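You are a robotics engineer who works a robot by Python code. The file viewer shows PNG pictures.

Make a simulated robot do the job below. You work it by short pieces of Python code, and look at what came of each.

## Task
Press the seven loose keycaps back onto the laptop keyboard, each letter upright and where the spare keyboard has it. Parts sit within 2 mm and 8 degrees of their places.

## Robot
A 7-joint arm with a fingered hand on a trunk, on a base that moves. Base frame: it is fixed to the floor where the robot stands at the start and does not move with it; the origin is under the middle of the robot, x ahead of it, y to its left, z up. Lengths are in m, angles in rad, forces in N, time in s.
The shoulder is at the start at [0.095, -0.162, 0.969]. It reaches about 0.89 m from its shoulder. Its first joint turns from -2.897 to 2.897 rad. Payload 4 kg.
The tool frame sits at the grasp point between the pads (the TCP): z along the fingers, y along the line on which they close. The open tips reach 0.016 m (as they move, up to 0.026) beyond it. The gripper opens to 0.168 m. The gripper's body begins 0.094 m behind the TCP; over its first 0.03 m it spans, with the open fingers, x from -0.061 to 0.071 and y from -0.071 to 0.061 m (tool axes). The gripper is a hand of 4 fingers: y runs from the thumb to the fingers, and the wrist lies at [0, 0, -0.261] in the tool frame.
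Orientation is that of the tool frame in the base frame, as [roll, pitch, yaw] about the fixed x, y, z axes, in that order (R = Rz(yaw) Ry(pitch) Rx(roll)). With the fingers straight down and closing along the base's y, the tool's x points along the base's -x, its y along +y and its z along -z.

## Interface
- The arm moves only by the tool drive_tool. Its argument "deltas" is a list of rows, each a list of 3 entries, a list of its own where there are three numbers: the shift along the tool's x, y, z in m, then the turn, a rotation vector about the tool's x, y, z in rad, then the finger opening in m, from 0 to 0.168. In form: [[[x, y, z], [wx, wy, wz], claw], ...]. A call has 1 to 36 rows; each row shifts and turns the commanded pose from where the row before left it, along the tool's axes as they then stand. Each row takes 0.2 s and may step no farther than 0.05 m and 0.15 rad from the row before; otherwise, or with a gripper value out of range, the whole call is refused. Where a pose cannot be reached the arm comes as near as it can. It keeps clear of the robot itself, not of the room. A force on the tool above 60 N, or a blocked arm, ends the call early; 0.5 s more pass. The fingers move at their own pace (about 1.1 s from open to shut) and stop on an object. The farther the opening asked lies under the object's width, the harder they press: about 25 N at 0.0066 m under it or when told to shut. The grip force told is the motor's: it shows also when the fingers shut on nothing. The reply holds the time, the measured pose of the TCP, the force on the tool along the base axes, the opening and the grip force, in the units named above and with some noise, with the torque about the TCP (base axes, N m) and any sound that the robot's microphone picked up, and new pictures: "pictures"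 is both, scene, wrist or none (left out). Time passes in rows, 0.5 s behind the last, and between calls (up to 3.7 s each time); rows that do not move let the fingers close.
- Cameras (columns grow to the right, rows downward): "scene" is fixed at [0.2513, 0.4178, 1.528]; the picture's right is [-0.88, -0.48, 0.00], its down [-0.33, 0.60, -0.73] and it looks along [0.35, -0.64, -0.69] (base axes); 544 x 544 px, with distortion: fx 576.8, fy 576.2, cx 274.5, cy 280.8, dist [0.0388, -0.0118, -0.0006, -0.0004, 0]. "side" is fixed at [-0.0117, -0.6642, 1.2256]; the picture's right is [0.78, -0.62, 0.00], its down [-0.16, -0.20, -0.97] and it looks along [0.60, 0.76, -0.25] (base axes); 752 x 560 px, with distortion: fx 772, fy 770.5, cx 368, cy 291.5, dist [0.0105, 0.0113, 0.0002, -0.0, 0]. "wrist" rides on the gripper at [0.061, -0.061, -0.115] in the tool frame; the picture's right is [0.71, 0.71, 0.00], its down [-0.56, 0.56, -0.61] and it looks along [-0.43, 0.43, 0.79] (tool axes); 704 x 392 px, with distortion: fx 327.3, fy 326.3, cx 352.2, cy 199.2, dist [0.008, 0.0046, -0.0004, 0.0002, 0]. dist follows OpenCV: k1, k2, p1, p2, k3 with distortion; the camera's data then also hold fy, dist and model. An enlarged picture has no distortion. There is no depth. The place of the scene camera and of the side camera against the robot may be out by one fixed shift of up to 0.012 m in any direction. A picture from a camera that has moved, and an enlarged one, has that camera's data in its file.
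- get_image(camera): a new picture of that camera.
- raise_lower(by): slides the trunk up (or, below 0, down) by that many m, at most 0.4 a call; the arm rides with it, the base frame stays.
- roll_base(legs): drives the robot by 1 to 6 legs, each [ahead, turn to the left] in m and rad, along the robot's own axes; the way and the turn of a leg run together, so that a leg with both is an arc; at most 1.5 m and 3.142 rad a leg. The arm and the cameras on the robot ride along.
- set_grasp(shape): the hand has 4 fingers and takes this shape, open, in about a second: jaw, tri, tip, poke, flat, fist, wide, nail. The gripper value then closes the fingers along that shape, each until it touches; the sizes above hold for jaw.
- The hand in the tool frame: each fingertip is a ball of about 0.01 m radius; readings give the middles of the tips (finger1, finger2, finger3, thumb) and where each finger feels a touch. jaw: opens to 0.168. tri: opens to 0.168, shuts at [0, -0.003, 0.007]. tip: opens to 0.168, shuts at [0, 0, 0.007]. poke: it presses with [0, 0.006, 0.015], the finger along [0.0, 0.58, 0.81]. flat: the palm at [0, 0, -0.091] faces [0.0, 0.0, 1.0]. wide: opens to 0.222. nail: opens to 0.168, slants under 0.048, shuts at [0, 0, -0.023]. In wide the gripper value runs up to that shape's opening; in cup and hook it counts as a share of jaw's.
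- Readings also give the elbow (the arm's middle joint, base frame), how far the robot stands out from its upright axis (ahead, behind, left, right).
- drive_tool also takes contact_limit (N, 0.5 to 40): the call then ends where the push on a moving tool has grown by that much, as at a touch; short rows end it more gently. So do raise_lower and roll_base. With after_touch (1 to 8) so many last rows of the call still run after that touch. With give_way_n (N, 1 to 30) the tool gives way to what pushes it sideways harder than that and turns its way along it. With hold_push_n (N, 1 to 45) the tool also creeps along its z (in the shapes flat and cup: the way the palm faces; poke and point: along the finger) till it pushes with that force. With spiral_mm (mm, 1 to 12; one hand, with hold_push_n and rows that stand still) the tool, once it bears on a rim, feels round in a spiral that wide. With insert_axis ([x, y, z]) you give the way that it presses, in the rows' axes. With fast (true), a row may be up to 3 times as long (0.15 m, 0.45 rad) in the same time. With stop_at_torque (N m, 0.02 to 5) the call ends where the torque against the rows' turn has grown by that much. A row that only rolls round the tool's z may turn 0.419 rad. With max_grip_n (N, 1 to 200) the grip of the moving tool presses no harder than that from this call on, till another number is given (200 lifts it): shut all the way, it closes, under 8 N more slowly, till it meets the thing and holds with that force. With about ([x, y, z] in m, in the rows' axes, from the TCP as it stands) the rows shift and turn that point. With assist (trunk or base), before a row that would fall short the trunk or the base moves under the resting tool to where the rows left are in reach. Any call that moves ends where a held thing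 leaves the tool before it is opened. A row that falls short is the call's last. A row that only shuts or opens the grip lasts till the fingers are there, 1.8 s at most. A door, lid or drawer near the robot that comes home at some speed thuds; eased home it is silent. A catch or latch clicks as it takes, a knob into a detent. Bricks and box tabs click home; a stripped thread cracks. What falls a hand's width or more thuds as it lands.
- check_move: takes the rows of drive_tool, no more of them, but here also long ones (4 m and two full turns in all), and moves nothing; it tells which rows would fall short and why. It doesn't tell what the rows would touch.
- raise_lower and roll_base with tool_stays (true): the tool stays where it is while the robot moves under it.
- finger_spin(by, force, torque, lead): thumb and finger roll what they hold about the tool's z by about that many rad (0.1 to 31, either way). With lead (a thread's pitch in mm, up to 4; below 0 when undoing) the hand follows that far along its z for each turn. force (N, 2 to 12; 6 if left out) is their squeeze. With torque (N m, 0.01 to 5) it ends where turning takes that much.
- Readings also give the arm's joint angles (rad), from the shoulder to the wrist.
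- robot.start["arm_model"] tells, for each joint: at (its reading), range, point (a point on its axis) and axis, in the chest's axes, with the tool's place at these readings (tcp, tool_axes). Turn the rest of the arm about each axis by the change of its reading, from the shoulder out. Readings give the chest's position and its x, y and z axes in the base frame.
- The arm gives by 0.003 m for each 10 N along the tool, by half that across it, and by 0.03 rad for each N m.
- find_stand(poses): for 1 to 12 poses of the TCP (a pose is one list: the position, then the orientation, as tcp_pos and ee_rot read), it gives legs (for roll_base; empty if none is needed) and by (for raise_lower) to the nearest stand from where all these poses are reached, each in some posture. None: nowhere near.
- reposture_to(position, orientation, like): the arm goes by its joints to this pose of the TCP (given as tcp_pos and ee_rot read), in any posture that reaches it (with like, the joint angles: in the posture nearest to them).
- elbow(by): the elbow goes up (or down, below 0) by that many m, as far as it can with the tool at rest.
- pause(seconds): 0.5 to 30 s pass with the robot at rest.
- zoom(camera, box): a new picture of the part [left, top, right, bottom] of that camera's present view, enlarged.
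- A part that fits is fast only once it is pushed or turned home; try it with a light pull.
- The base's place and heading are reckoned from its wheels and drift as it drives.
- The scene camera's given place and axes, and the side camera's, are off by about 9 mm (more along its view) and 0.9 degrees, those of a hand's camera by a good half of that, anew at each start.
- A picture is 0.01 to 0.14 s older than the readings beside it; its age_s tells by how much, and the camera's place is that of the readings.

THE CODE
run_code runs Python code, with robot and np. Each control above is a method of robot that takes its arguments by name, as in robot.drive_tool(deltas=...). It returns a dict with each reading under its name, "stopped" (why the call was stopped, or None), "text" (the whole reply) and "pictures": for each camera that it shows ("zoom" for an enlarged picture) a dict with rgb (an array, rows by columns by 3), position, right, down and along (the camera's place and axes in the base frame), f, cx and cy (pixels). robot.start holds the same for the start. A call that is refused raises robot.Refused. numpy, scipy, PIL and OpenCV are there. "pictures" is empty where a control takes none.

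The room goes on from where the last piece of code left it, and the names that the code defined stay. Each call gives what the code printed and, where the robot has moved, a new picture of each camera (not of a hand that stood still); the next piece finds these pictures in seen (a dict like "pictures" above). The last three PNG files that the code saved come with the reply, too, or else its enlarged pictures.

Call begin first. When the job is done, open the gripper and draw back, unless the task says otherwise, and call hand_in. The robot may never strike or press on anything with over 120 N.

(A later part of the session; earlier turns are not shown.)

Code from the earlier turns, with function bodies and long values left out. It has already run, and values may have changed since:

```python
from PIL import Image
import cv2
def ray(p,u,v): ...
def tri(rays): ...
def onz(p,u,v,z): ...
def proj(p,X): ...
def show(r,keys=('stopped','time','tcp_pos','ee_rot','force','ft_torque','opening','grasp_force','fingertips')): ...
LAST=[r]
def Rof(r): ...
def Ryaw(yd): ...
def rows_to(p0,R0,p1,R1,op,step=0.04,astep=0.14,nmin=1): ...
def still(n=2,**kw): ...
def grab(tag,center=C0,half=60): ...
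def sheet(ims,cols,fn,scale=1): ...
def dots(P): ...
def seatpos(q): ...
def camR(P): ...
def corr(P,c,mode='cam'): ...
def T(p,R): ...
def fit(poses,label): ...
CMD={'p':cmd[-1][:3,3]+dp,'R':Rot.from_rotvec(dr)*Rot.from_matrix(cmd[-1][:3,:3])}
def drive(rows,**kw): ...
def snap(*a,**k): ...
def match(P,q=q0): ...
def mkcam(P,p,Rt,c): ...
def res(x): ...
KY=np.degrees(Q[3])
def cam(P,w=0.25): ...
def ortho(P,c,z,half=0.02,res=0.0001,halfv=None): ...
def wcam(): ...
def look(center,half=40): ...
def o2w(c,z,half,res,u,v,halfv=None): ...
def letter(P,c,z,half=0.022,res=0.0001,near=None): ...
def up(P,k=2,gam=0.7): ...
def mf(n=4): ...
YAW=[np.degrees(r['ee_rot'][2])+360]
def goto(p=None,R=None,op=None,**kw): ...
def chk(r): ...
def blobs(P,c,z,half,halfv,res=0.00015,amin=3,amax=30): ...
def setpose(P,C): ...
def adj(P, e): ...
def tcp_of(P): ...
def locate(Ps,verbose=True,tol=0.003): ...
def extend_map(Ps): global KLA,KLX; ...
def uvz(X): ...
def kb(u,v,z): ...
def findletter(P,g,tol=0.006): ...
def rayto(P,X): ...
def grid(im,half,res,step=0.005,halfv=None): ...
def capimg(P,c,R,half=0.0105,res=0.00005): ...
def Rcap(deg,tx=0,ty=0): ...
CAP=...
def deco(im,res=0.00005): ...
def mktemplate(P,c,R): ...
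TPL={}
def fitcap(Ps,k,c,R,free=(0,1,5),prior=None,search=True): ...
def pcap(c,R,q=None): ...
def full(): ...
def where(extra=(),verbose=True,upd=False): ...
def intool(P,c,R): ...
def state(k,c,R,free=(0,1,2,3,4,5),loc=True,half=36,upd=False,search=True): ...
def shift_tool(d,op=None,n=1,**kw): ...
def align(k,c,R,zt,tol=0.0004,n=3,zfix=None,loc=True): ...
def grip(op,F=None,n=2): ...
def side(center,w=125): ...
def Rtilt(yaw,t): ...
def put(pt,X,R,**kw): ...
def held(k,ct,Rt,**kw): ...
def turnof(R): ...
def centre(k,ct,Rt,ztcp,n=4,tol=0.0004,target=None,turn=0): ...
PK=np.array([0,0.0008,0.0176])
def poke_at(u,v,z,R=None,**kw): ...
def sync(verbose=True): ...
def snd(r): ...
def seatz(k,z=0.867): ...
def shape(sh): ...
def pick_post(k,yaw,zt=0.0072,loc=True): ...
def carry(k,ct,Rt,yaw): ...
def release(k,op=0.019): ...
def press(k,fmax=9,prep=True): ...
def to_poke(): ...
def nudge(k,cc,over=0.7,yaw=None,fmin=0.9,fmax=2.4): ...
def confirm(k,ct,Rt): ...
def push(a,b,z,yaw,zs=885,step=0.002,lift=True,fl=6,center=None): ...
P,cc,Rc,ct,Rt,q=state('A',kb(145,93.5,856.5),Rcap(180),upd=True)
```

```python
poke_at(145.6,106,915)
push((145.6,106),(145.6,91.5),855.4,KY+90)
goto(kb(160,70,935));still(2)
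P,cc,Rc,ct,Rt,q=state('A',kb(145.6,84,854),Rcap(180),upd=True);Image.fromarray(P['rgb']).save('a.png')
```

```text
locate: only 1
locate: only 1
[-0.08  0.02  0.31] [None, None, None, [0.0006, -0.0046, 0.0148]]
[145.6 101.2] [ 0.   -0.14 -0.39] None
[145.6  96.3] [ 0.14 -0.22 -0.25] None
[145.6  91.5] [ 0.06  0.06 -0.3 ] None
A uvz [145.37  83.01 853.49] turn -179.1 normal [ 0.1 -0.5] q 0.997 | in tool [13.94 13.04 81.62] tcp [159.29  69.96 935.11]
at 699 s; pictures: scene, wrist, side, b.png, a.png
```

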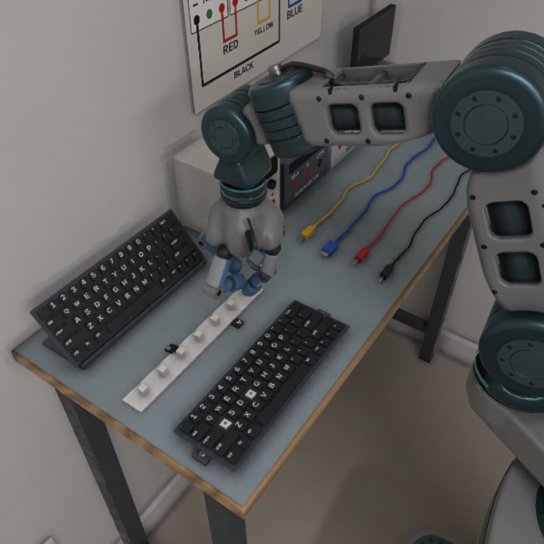

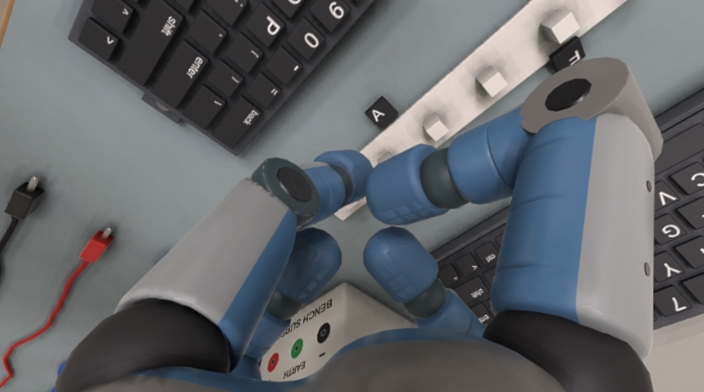

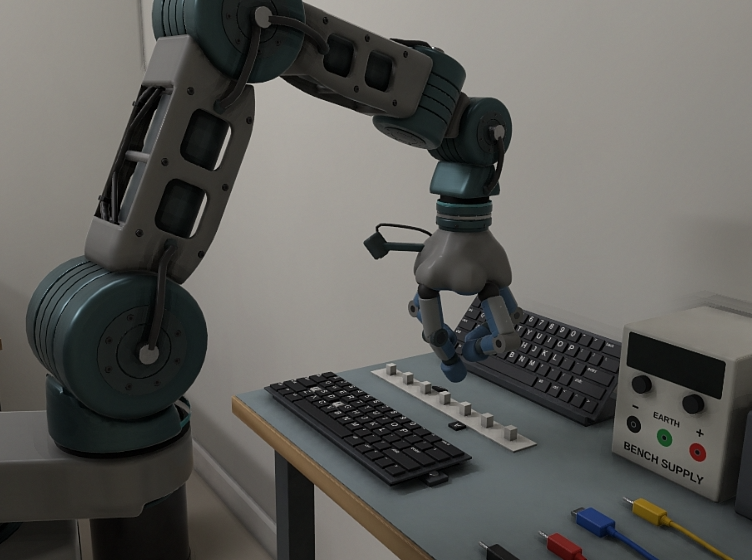

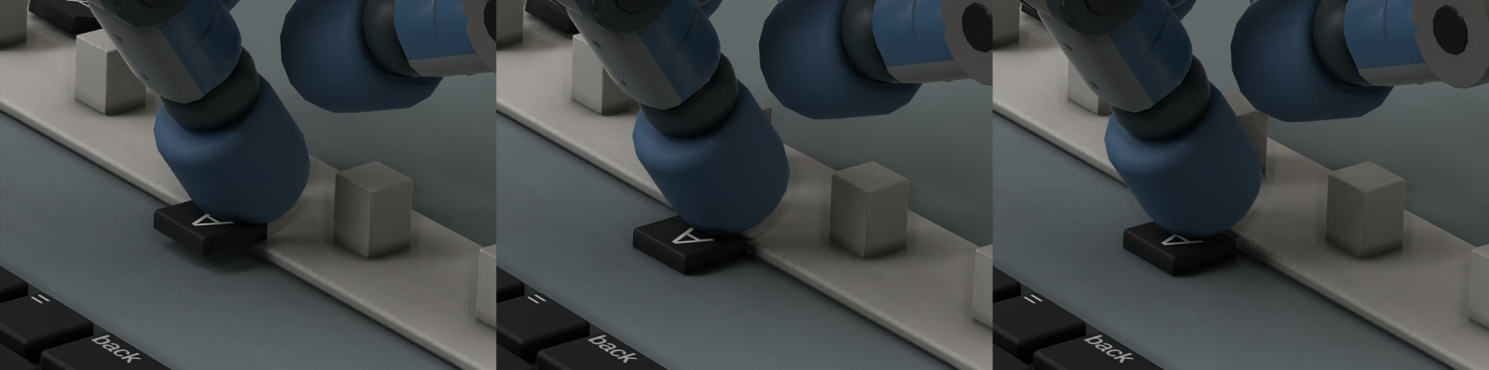

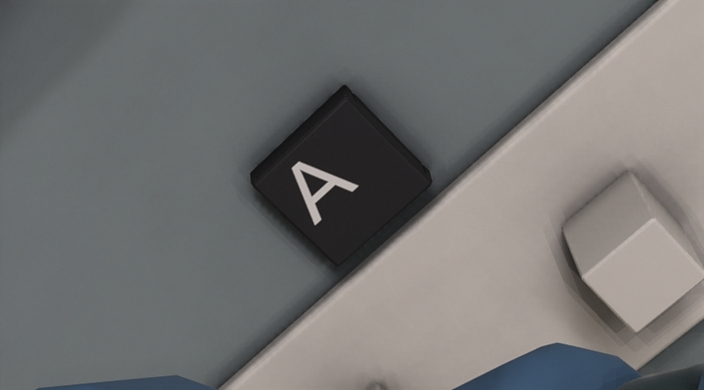

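```python
ZT=850.0
def touch_table(u,v,z0=853.0):
    """find the commanded nail height at which the table is first touched"""
    f0,r=mf(8);rec=[]
    for z in np.arange(z0,845,-0.7):
        poke_at(u,v,z);f,r=mf(4);rec.append((round(z,1),round((f-f0)[2],2)))
        if (f-f0)[2]>1.5:break
    zc=z+(f-f0)[2]/3.3;print(rec,'contact at',round(zc,2));return zc
goto(R=KY);poke_at(132,83,885,step=0.015);sync();poke_at(132,83,858,step=0.006);sync()
zc=touch_table(132,83);zp=zc+2.3;poke_at(132,83,zp)
path=[(137,83),(160,79),(190,73.7),(220,68.5),(250,64),(280,64),(313.5,64)];sims=[]
f0,r=mf(5)
for p in path:
    poke_at(p[0],p[1],zp,step=0.003);f,r=mf(3);print(p,(f-f0).round(2),r.get('touch') and r['touch'][3],r['tcp_pos'][2])
    sims.append(side(kb(p[0]+5,p[1],858),80)['rgb'])
    if np.linalg.norm(f-f0)>3:break
poke_at(p[0]-1.5,p[1],zp+1.5);poke_at(p[0]-1.5,p[1],zp+8,step=0.004);poke_at(p[0]-1.5,p[1]-20,915,step=0.015);still(2)
sheet(sims,4,'b.png',0.5)
P,cc,Rc,ct,Rt,q=state('A',kb(p[0]+8.5,p[1],853.6),Rcap(180),free=(0,1,5));Image.fromarray(P['rgb']).save('a.png')
```

```text
locate n 13 med 0.26 true-cmd [-1.01 -0.06 -0.56] [ 0.8 -0.5 -0.6] sig [0.11 0.07 0.17]
locate n 4 med 0.14 true-cmd [ 0.99 -0.28 -0.13] [ 0.1  0.6 -0.2] sig [0.24 0.13 0.33]
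[(np.float64(853.0), np.float64(0.13)), (np.float64(852.3), np.float64(0.0)), (np.float64(851.6), np.float64(-0.14)), (np.float64(850.9), np.float64(0.13)), (np.float64(850.2), np.float64(2.05))] contact at 850.82
(137, 83) [-0.17 -0.48 -0.31] None 0.8704
(160, 79) [ 0.13 -0.32 -0.1 ] None 0.8706
(190, 73.7) [ 0.02 -0.22  0.02] None 0.8702
(220, 68.5) [-0.05 -0.14  0.16] None 0.8713
(250, 64) [ 0.03 -0.53 -0.37] None 0.8705
(280, 64) [ 0.2  -0.01 -0.06] None 0.8698
(313.5, 64) [ 0.21 -0.17 -0.3 ] None 0.8704
A uvz [327.48  64.55 853.6 ] turn -172.1 normal [0. 0.] q 0.328 | in tool [20.85 16.86 78.83] tcp [310.62  43.7  932.42]
at 740 s; pictures: scene, wrist, side, b.png, a.png
```

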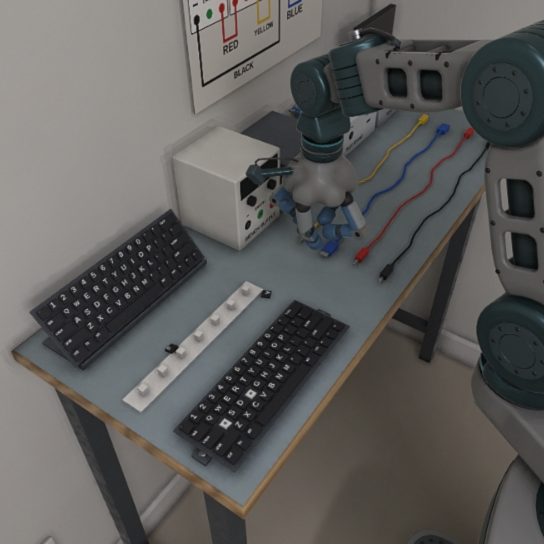

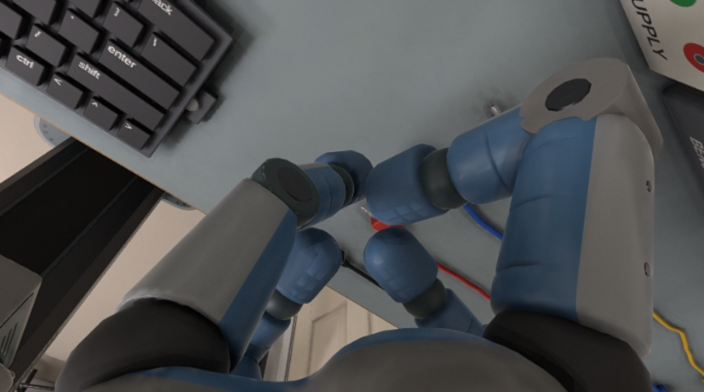

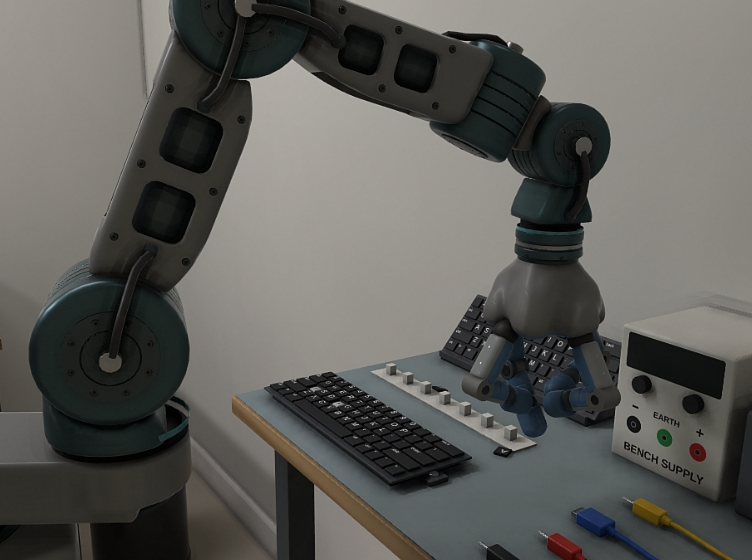

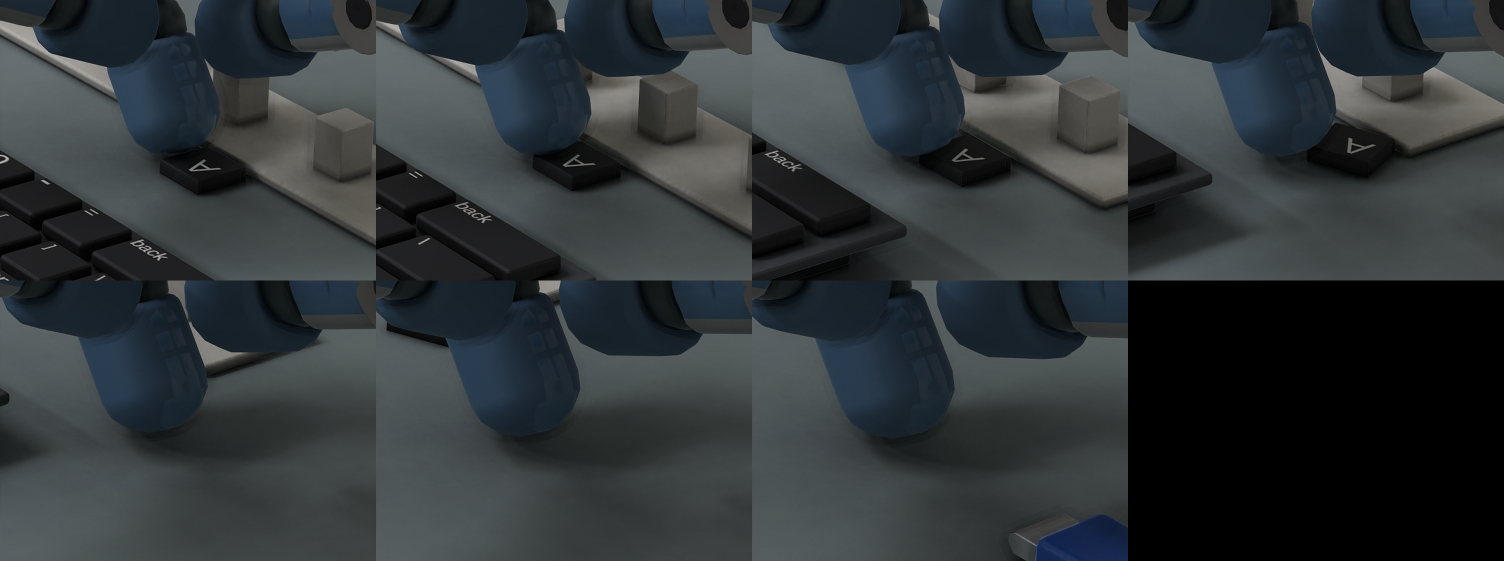

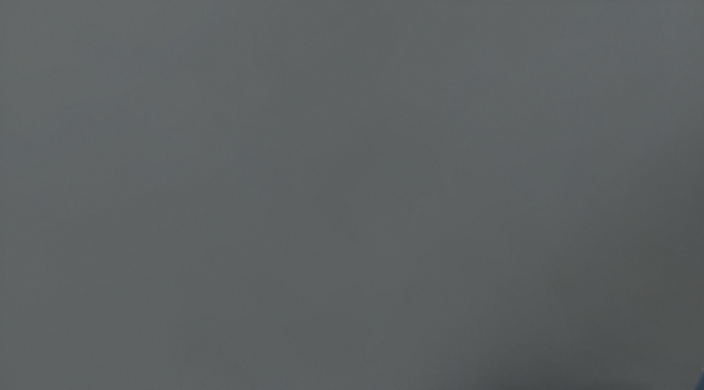

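```python
def findcap(k,g,turns=range(0,360,10),half=60,loc=True):
    """coarse search over all turns and +-25 mm, then the fine fit"""
    if loc:(P,),t=where([(g,half)],verbose=False,upd=True)
    else:P=look(g,half)
    t_=cv2.resize(TPL[k][60:280,60:280].astype(np.float32),None,fx=1/4,fy=1/4,interpolation=cv2.INTER_AREA);best=None
    for a in turns:
        im=capimg(P,g,Rcap(a),0.034,0.0002).astype(np.float32).min(2)
        m=cv2.matchTemplate(im,t_,cv2.TM_CCOEFF_NORMED);sdv=cv2.matchTemplate(im,t_-t_.mean(),cv2.TM_CCORR)
        m[sdv<0.3*sdv.max()]=0
        _,v,_,l=cv2.minMaxLoc(m)
        if best is None or v>best[0]:best=(v,a,l)
    v,a,l=best;c=g+Rcap(a).apply([(l[0]-132.5)*0.0002,-(l[1]-132.5)*0.0002,0])
    return state(k,c,Rcap(a),free=(0,1,5),loc=loc)
goto(kb(225,70,945),KY+90);still(2)
P,cc,Rc,ct,Rt,q=findcap('A',kb(228,83,853.6));Image.fromarray(P['rgb']).save('a.png')
```

```text
A uvz [223.88  83.84 853.6 ] turn -154.4 normal [0. 0.] q 0.998 | in tool [ 0.75 14.15 91.77] tcp [224.63  69.69 945.37]
at 743 s; pictures: scene, wrist, side, a.png
```

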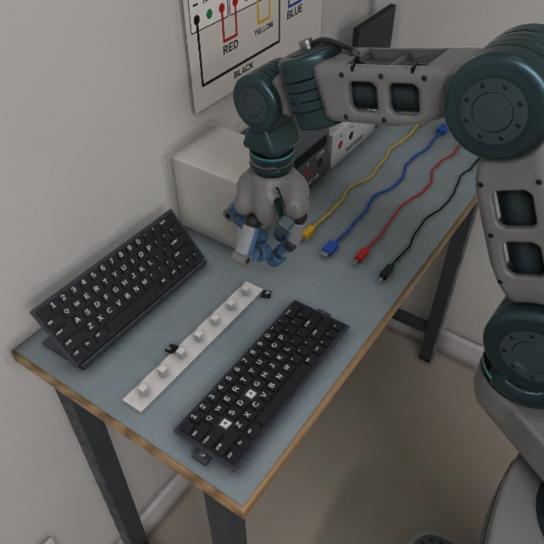

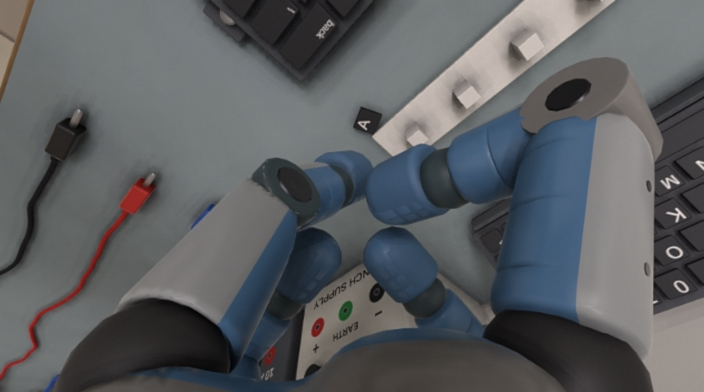

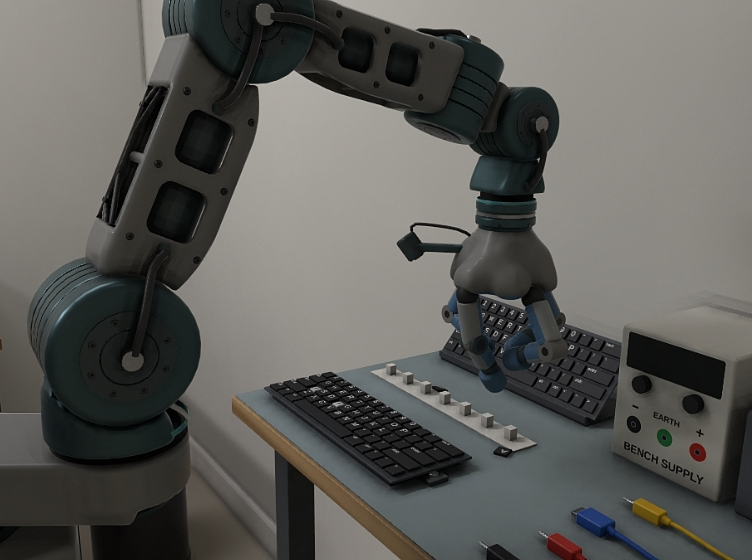

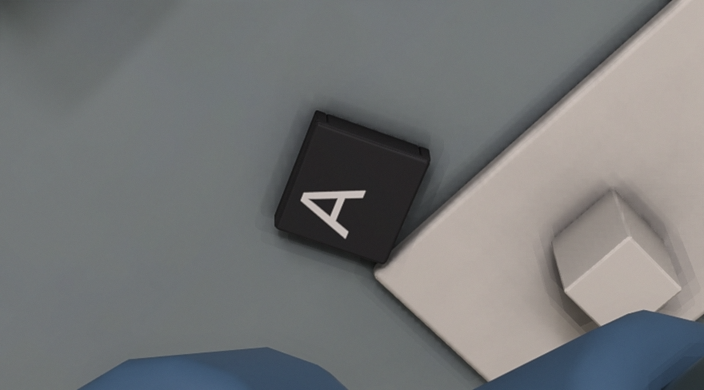

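```python
def nailpose(u,v,h,back=8.5):
    d=np.array([np.cos(np.radians(h)),np.sin(np.radians(h))]);return np.array([u,v])-d*back
def push_path(path,dz=2.3,watch=3,touch=True,zp=None,gap=6):
    """path: (u, v, heading) of the cap's centre, finely spaced; the nail follows behind it"""
    u,v,h=path[0];s_=nailpose(u,v,h,8.5+gap)
    goto(CMD['p']*[1,1,0]+[0,0,max(CMD['p'][2],0.93)]);poke_at(s_[0],s_[1],915);goto(R=KY+h)
    poke_at(s_[0],s_[1],880,step=0.015);sync(False);poke_at(s_[0],s_[1],858,step=0.006)
    if zp is None: zp=touch_table(s_[0],s_[1],853.5)+dz
    poke_at(s_[0],s_[1],zp);f0,r=mf(4);sims=[]
    n0=nailpose(u,v,h);poke_at(n0[0],n0[1],zp,step=0.002)
    chunks=np.array_split(np.arange(1,len(path)),max(1,min(watch,len(path)-1)))
    for ch in chunks:
        rows=[];p=CMD['p'];R=CMD['R']
        for i in ch:
            u,v,h=path[i];n_=nailpose(u,v,h);R1=Ryaw(KY+h);p1=kb(n_[0],n_[1],zp)-R1.apply(PK)
            rows+=rows_to(p,R,p1,R1,0.0,0.004,0.14);p,R=p1,R1
        for j in range(0,len(rows),36): r=drive(rows[j:j+36]);chk(r)
        YAW[0]=KY+h;f,r=mf(3);print((round(u,1),round(v,1),round(h,1)),(f-f0).round(2),r.get('touch') and r['touch'][3])
        sims.append(side(kb(u,v,858),80)['rgb'])
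        if np.linalg.norm(f-f0)>3:break
    e=nailpose(u,v,h,10.5);poke_at(e[0],e[1],zp+1.5);poke_at(e[0],e[1],zp+8,step=0.004);poke_at(e[0],e[1],925,step=0.015);still(2)
    sheet(sims,3,'b.png',0.66);return kb(u,v,853.6)
def line(u,v,h,L,ds=3):
    n=int(np.ceil(L/ds));return [(u+np.cos(np.radians(h))*L*i/n,v+np.sin(np.radians(h))*L*i/n,h) for i in range(n+1)]
def arc(u,v,h,R,dh,da=6):
    n=int(np.ceil(abs(dh)/da));s_=np.sign(dh);cx=u-s_*R*np.sin(np.radians(h));cy=v+s_*R*np.cos(np.radians(h))
    return [(cx+s_*R*np.sin(np.radians(h+dh*i/n)),cy-s_*R*np.cos(np.radians(h+dh*i/n)),h+dh*i/n) for i in range(n+1)]
pa=line(221.5,82.8,2,18);pa+=arc(*pa[-1],R=28,dh=-92)[1:];pa+=line(*pa[-1],12)[1:]
g=push_path(pa,watch=6)
P,cc,Rc,ct,Rt,q=findcap('A',g);Image.fromarray(P['rgb']).save('a.png');print(uvz(g),LAST[0]['joint angles'])
```

```text
[(np.float64(853.5), np.float64(-0.16)), (np.float64(852.8), np.float64(0.09)), (np.float64(852.1), np.float64(-0.19)), (np.float64(851.4), np.float64(0.16)), (np.float64(850.7), np.float64(-0.32)), (np.float64(850.0), np.float64(0.36)), (np.float64(849.3), np.float64(2.39))] contact at 850.02
(np.float64(236.5), np.float64(83.3), 2) [-0.13  0.33  0.5 ] None
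(np.float64(250.5), np.float64(81.6), -21.0) [0.09 0.68 0.8 ] None
(np.float64(259.9), np.float64(75.6), -44.0) [0.11 0.08 0.57] None
(np.float64(266.2), np.float64(66.4), -67.0) [-0.03 -0.1   0.08] None
(np.float64(268.5), np.float64(55.4), -90.0) [-0.33  0.41  0.55] None
(np.float64(268.5), np.float64(43.4), -90.0) [0.09 0.16 0.07] None
A uvz [270.18  42.01 853.6 ] turn 124.6 normal [0. 0.] q 0.997 | in tool [ 1.75 12.9  88.95] tcp [268.44  54.91 942.55]
[268.4662  43.4452 853.6   ] [0.375, 0.03, 0.237, 1.782, 0.01, 1.121, 2.843]
at 779 s; pictures: scene, wrist, side, b.png, a.png
```

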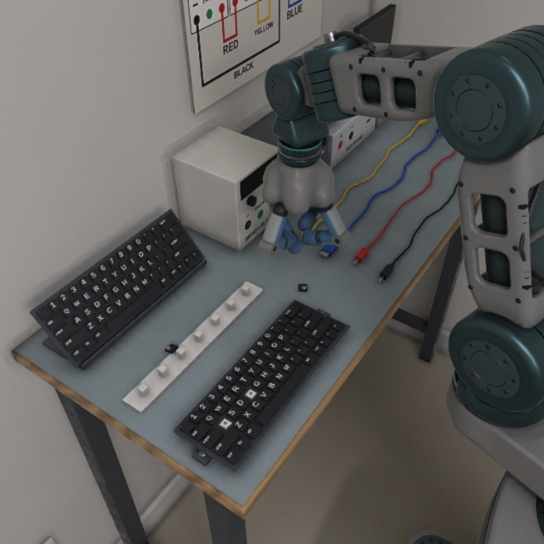

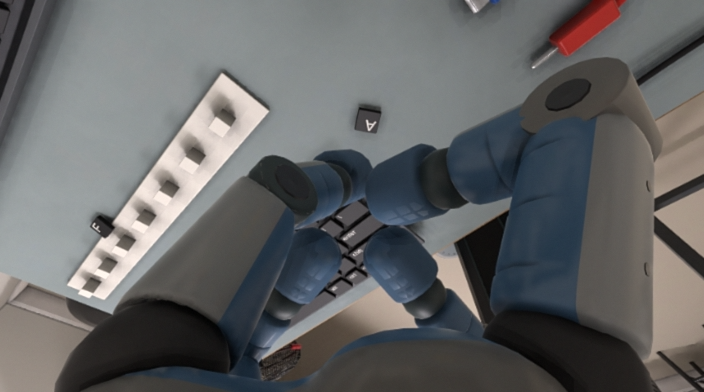

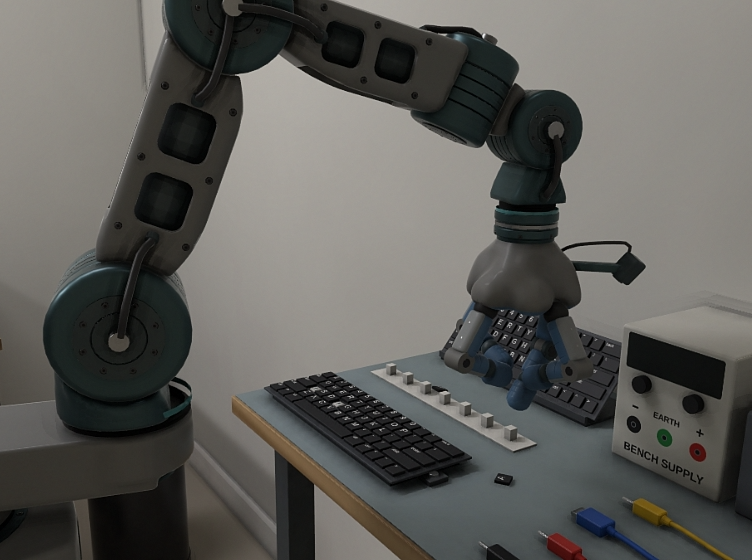

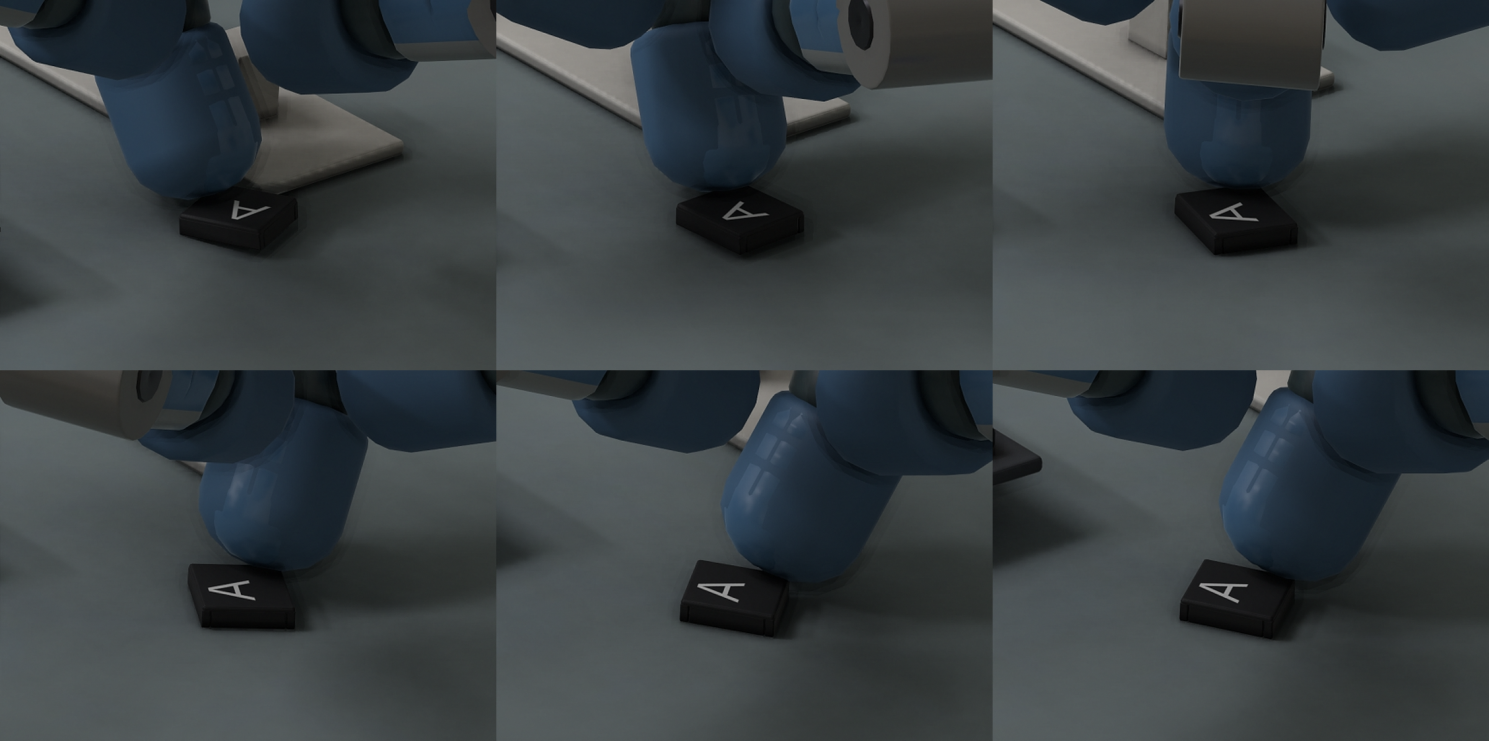

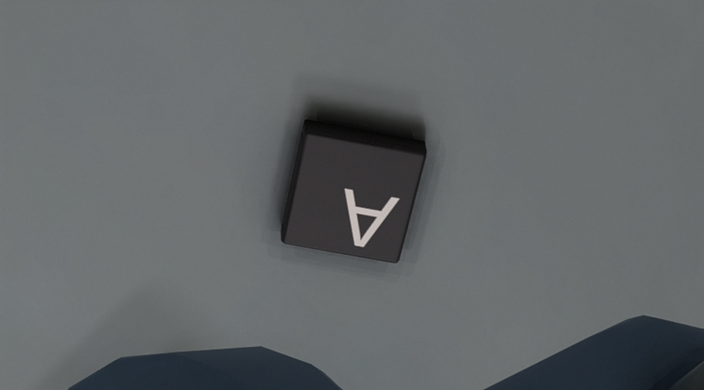

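```python
a=uvz(cc);h=turnof(Rc)-90
pa=line(a[0],a[1],h,4);pa+=arc(*pa[-1],R=17,dh=-90-h)[1:];pa+=line(*pa[-1],pa[-1][1]+22)[1:];print(pa[-1])
g=push_path(pa,watch=6,gap=4)
P,cc,Rc,ct,Rt,q=findcap('A',g);Image.fromarray(P['rgb']).save('a.png');print(uvz(g),LAST[0]['joint angles'])
```

```text
(np.float64(300.134866293014), np.float64(-22.0), np.float64(-90.0))
[(np.float64(853.5), np.float64(0.05)), (np.float64(852.8), np.float64(0.14)), (np.float64(852.1), np.float64(-0.05)), (np.float64(851.4), np.float64(0.15)), (np.float64(850.7), np.float64(-0.15)), (np.float64(850.0), np.float64(1.03)), (np.float64(849.3), np.float64(2.89))] contact at 850.18
(np.float64(281.7), np.float64(47.2), np.float64(4.9)) [0.25 0.27 0.37] None
(np.float64(293.3), np.float64(43.9), np.float64(-36.6)) [-0.08  0.09  0.02] None
(np.float64(299.8), np.float64(33.8), np.float64(-78.1)) [0.14 0.25 0.18] None
(np.float64(300.1), np.float64(15.8), np.float64(-90.0)) [-0.05  0.08  0.24] None
(np.float64(300.1), np.float64(-4.6), np.float64(-90.0)) [-0.14  0.14  0.38] None
(np.float64(300.1), np.float64(-22.0), np.float64(-90.0)) [-0.1  -0.18  0.49] None
A uvz [312.91 -18.58 853.6 ] turn 97.3 normal [0. 0.] q 0.997 | in tool [12.83  7.87 88.73] tcp [300.08 -10.71 942.33]
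[300.1349 -22.     853.6   ] [0.463, 0.054, 0.056, 2.011, 0.0, 1.075, 2.738]
at 818 s; pictures: scene, wrist, side, b.png, a.png
```

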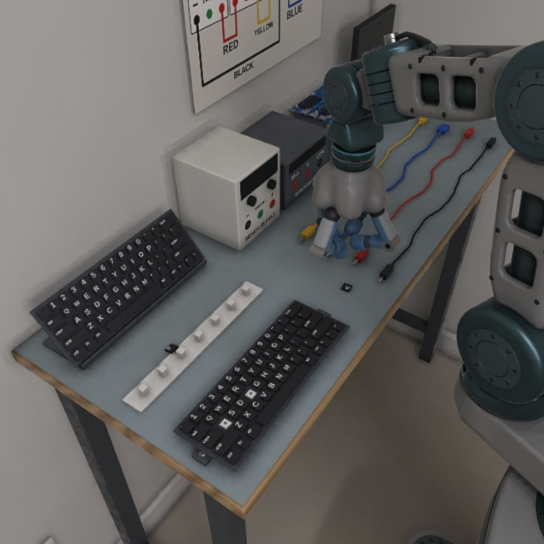

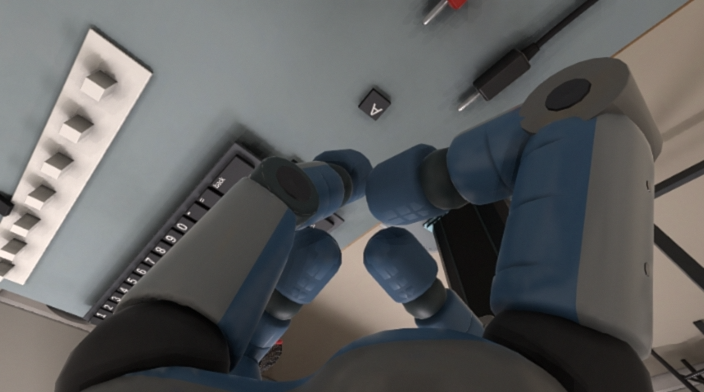

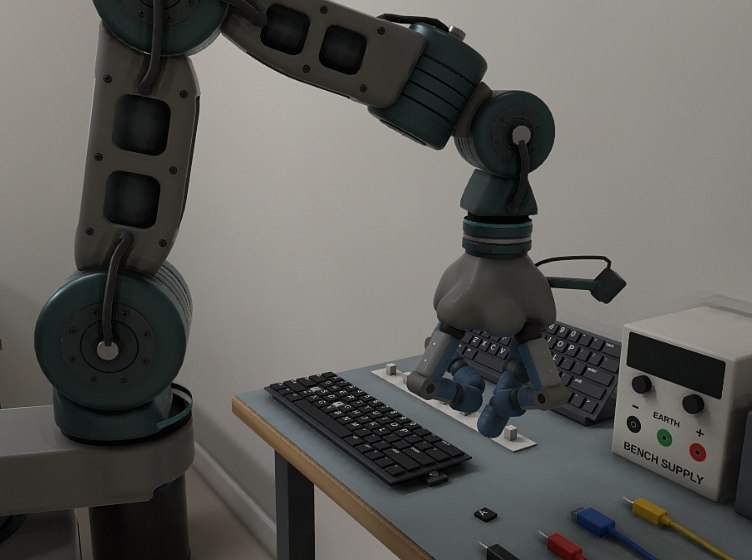

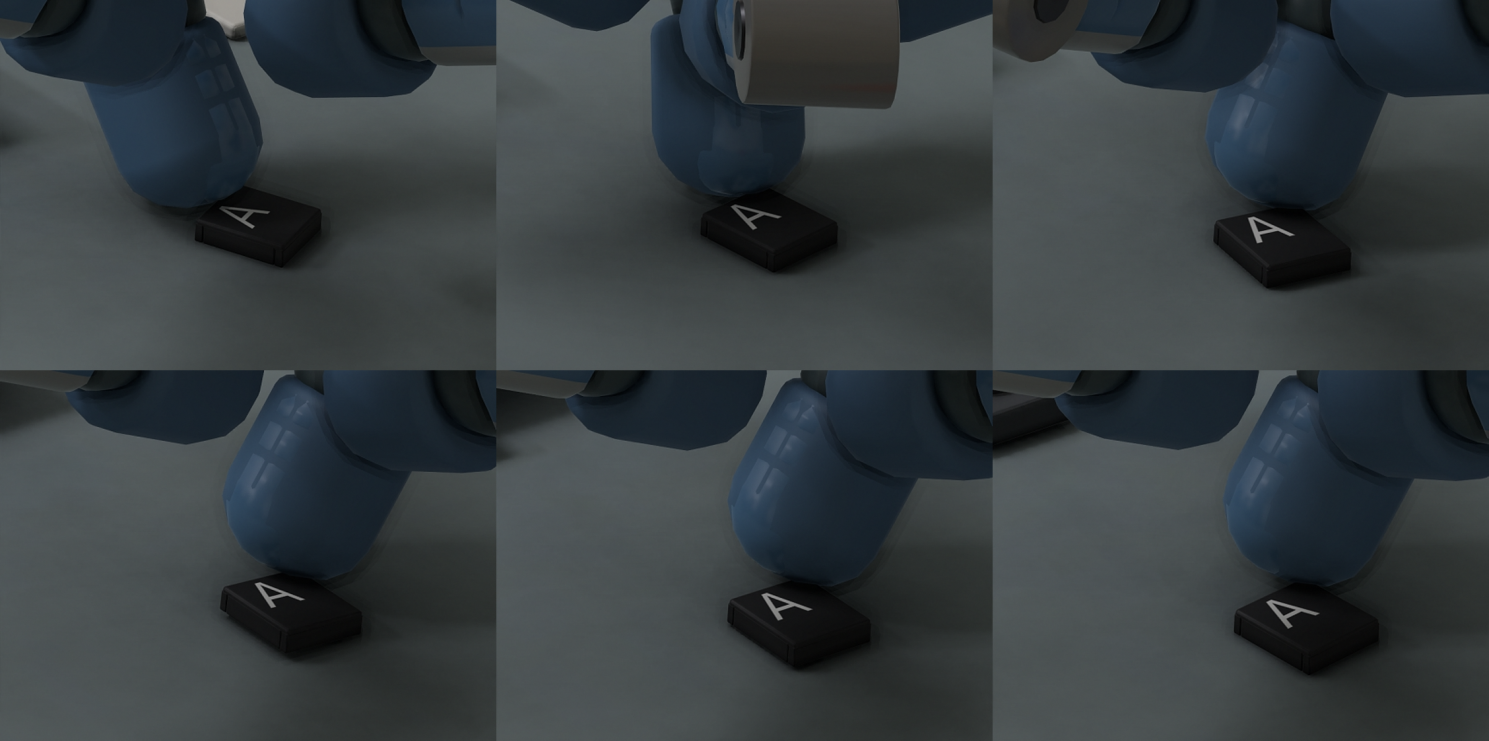

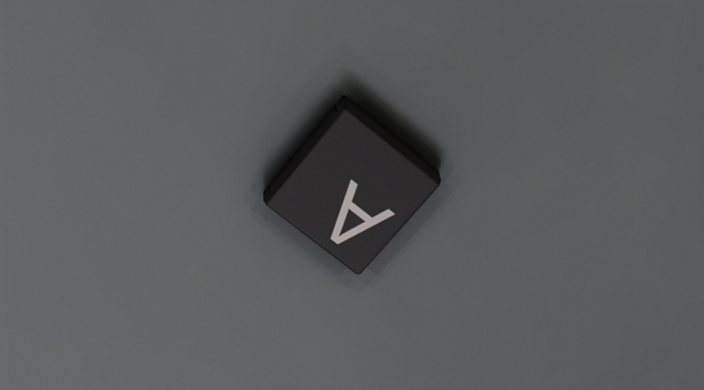

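```python
cA,RA=cc.copy(),Rc
yawA=KY+180+(turnof(RA)-90);print(yawA)
goto(kb(295,-18,1000));goto(R=yawA);shape('nail');grip(0.02)
NP=np.array([0,0,-0.0138]);TAU=-10
R=Rtilt(yawA,TAU);a=uvz(cA)
put(NP,kb(a[0],a[1],930),R);put(NP,kb(a[0],a[1],872),R,step=0.012);still(2)
P,cc,Rc,ct,Rt,q=state('A',cA,RA,free=(0,1,2,5),loc=False)
put(NP,kb(*uvz(cc)[:2],858),R,step=0.005);still(2)
P2,cc,Rc,ct,Rt,q=state('A',cc,Rc,free=(0,1,2,5),loc=False)
print('nail',uvz(tcp_of(P2)[0]+R.apply(NP)).round(2));f,r=mf(5);print(f,r.get('touch'))
sheet([P['rgb'],P2['rgb']],2,'a.png');Image.fromarray(up(side(cA,160))).save('b.png')
```

```text
181.0066907887849
op 0.02 -> 0.0203 gf 0.0 F [-0.02, 0.01, -0.13] tips [-0.0003, 0.0201, -0.0237] [0.0004, -0.0191, -0.0227] idle [0.1238, 0.0004, -0.0131] touch None
A uvz [312.98 -18.44 854.22] turn 97.2 normal [0. 0.] q 0.991 | in tool [ 2.95 -0.11  3.46] tcp [312.57 -16.17 858.13]
A uvz [312.9  -18.78 853.44] turn 97.2 normal [0. 0.] q 0.983 | in tool [ 0.71  0.04 -9.37] tcp [312.64 -16.47 844.33]
nail [312.95 -18.85 857.92]
[-0.03 -0.16  0.15] None
at 839 s; pictures: scene, wrist, side, a.png, b.png
```

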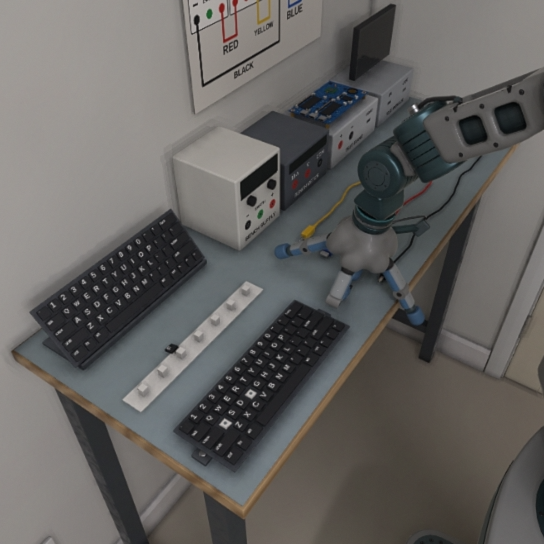

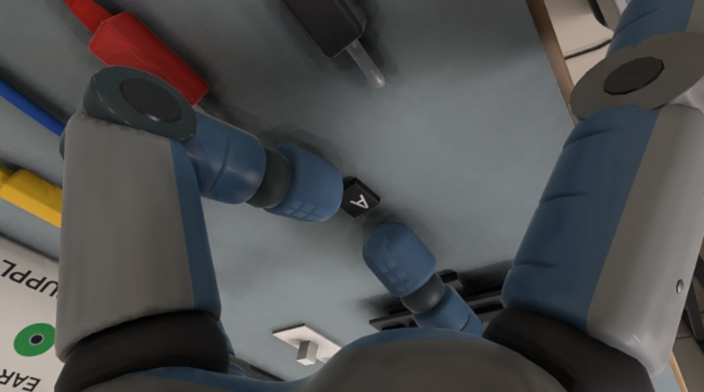

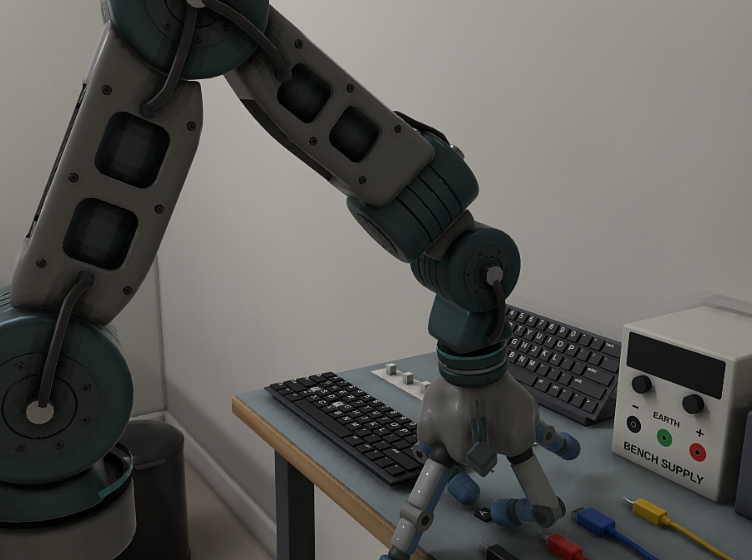

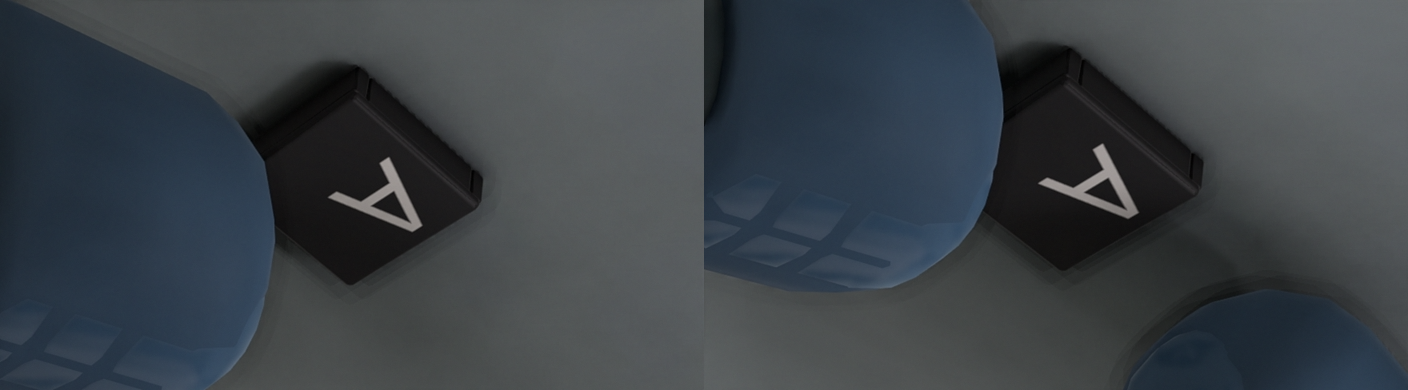

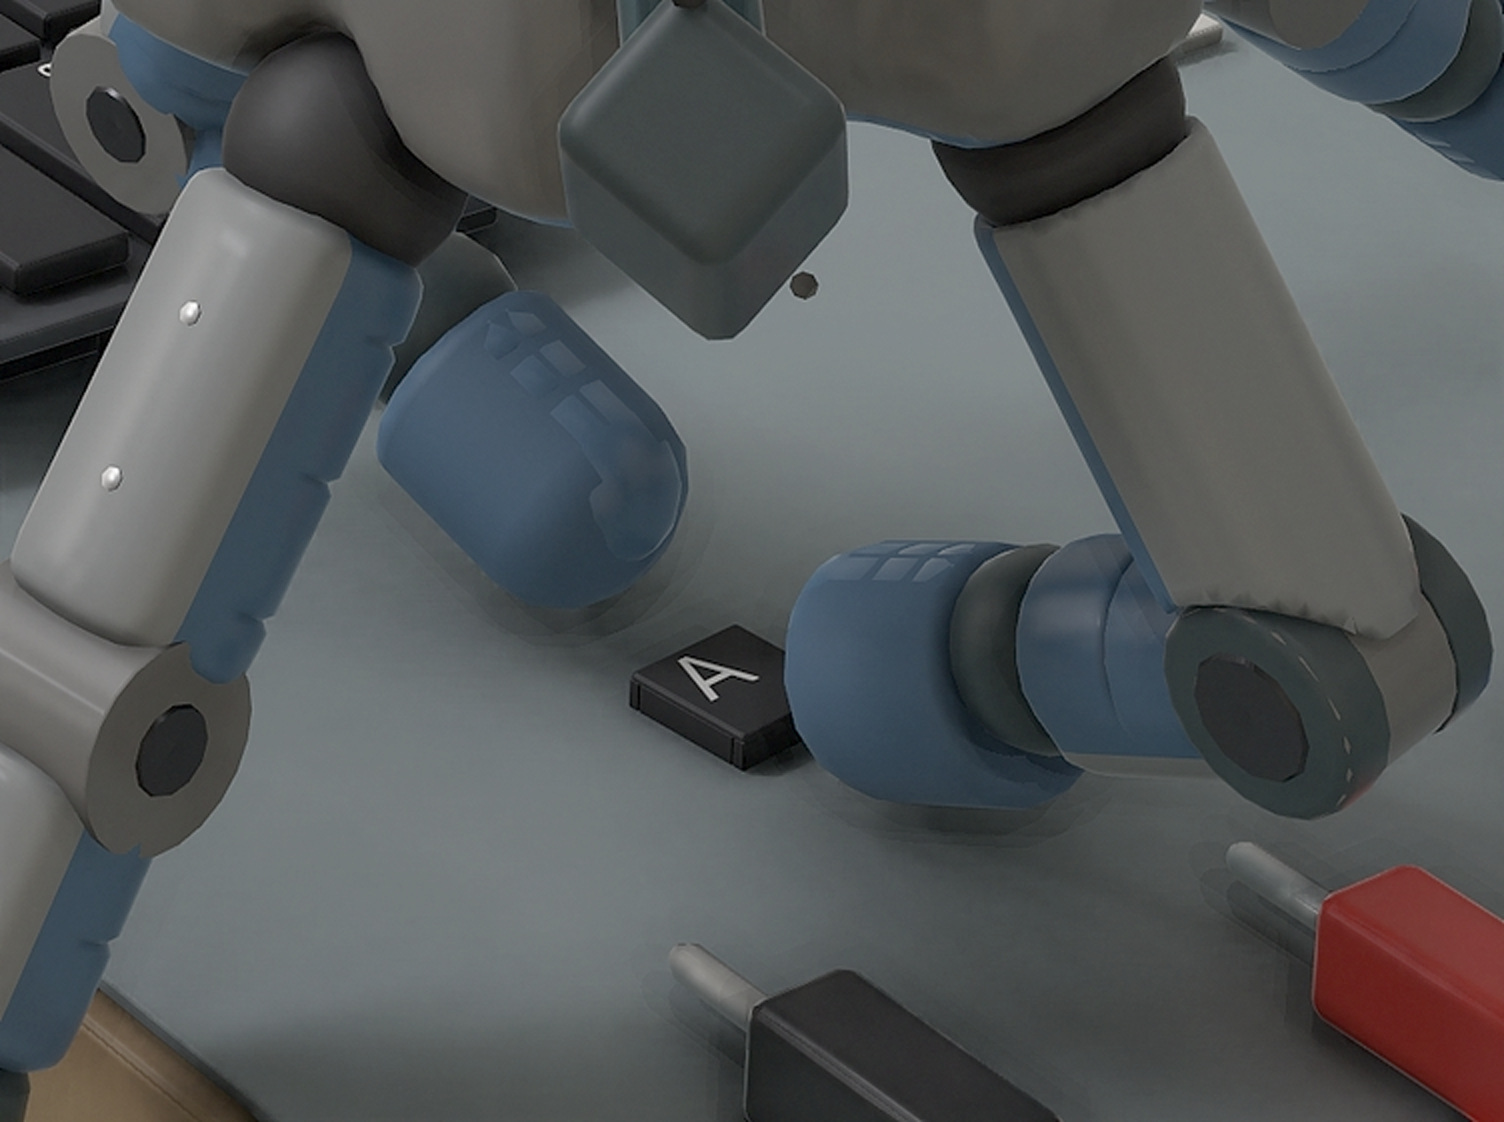

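```python
def nail_down(u,v,R,z0=854.0):
    f0,r=mf(8);rec=[]
    for z in np.arange(z0,846,-0.7):
        put(NP,kb(u,v,z),R);f,r=mf(4);rec.append((float(round(z,1)),float(round((f-f0)[2],2))))
        if (f-f0)[2]>1.4:break
    zc=z+(f-f0)[2]/3.3;print(rec,'contact at',round(zc,2),r.get('touch'));return zc
a=uvz(cc);zc=nail_down(a[0],a[1],R)
put(NP,kb(a[0],a[1],zc+0.2),R);still(2)
ims=[];sims=[]
def note(k,cc,Rc,free=(0,1,2,3,4,5),loc=False,w=80,search=True):
    out=state(k,cc,Rc,free=free,loc=loc,search=search);ims.append(out[0]['rgb']);sims.append(side(cc,w)['rgb']);return out
P,cc,Rc,ct,Rt,q=note('A',cc,Rc)
grip(0.013,2);grip(0.002,2,n=4)
P,cc,Rc,ct,Rt,q=note('A',cc,Rc)
goto(CMD['p']+[0,0,0.003],step=0.001);grip(0.002)
P,cc,Rc,ct,Rt,q=note('A',cc+[0,0,0.003],Rc)
robot.pause(seconds=4);grip(0.002)
P,cc,Rc,ct,Rt,q=note('A',cc,Rc)
sheet(ims,2,'a.png');sheet(sims,2,'b.png')
```

```text
[(854.0, -0.27), (853.3, 0.29), (852.6, -0.05), (851.9, 0.37), (851.2, 0.31), (850.5, 1.77)] contact at 851.04 [None, [0.0056, 0.0132, -0.0134], None, [0.0056, -0.0136, -0.0122]]
A uvz [312.15 -18.19 852.58] turn 97.1 normal [ 0.1 -0.7] q 0.989 | in tool [ -0.9    0.62 -15.04] tcp [312.55 -16.4  837.61]
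op 0.013 -> 0.0127 gf 0.0 F [-0.08, -0.2, 1.15] tips [0.0002, 0.0153, -0.0237] [0.0009, -0.0155, -0.0229] idle [0.1235, -0.0004, -0.0136] touch [None, [0.0063, 0.0109, -0.0138], None, [0.0058, -0.0103, -0.0138]]
op 0.002 -> 0.0086 gf 1.9 F [0.31, 0.46, 1.37] tips [0.0, 0.013, -0.024] [0.0002, -0.0134, -0.0237] idle [0.1157, -0.0011, -0.0062] touch [None, [0.0006, 0.0072, -0.0152], None, [0.0015, -0.0071, -0.0159]]
A uvz [308.18 -15.14 847.37] turn 98.1 normal [ 1.3 -5.6] q 0.759 | in tool [ -4.09   4.08 -10.09] tcp [312.51 -16.88 836.72]
op 0.002 -> 0.0064 gf 1.9 F [-0.2, -0.15, 0.23] tips [-0.0005, 0.0124, -0.0242] [0.0004, -0.0127, -0.0227] idle [0.1176, -0.0003, -0.0072] touch [None, [0.0011, 0.0082, -0.0153], None, [0.0013, -0.0079, -0.0127]]
A uvz [307.74 -13.9  847.49] turn 98.1 normal [ 2.7 -7.8] q 0.732 | in tool [-4.79  4.58 -6.91] tcp [312.73 -16.81 839.85]
op 0.002 -> 0.0064 gf 1.3 F [-0.02, -0.05, -0.12] tips [-0.0005, 0.0124, -0.0242] [-0.0002, -0.013, -0.0242] idle [0.1162, 0.0004, -0.006] touch [None, [0.0022, 0.0078, -0.0144], None, [0.0, -0.0085, -0.0138]]
A uvz [304.53 -11.03 843.67] turn 98.9 normal [  3.2 -12.1] q 0.714 | in tool [-7.31  7.39 -2.59] tcp [312.73 -16.78 839.85]
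at 862 s; pictures: scene, wrist, side, a.png, b.png
```

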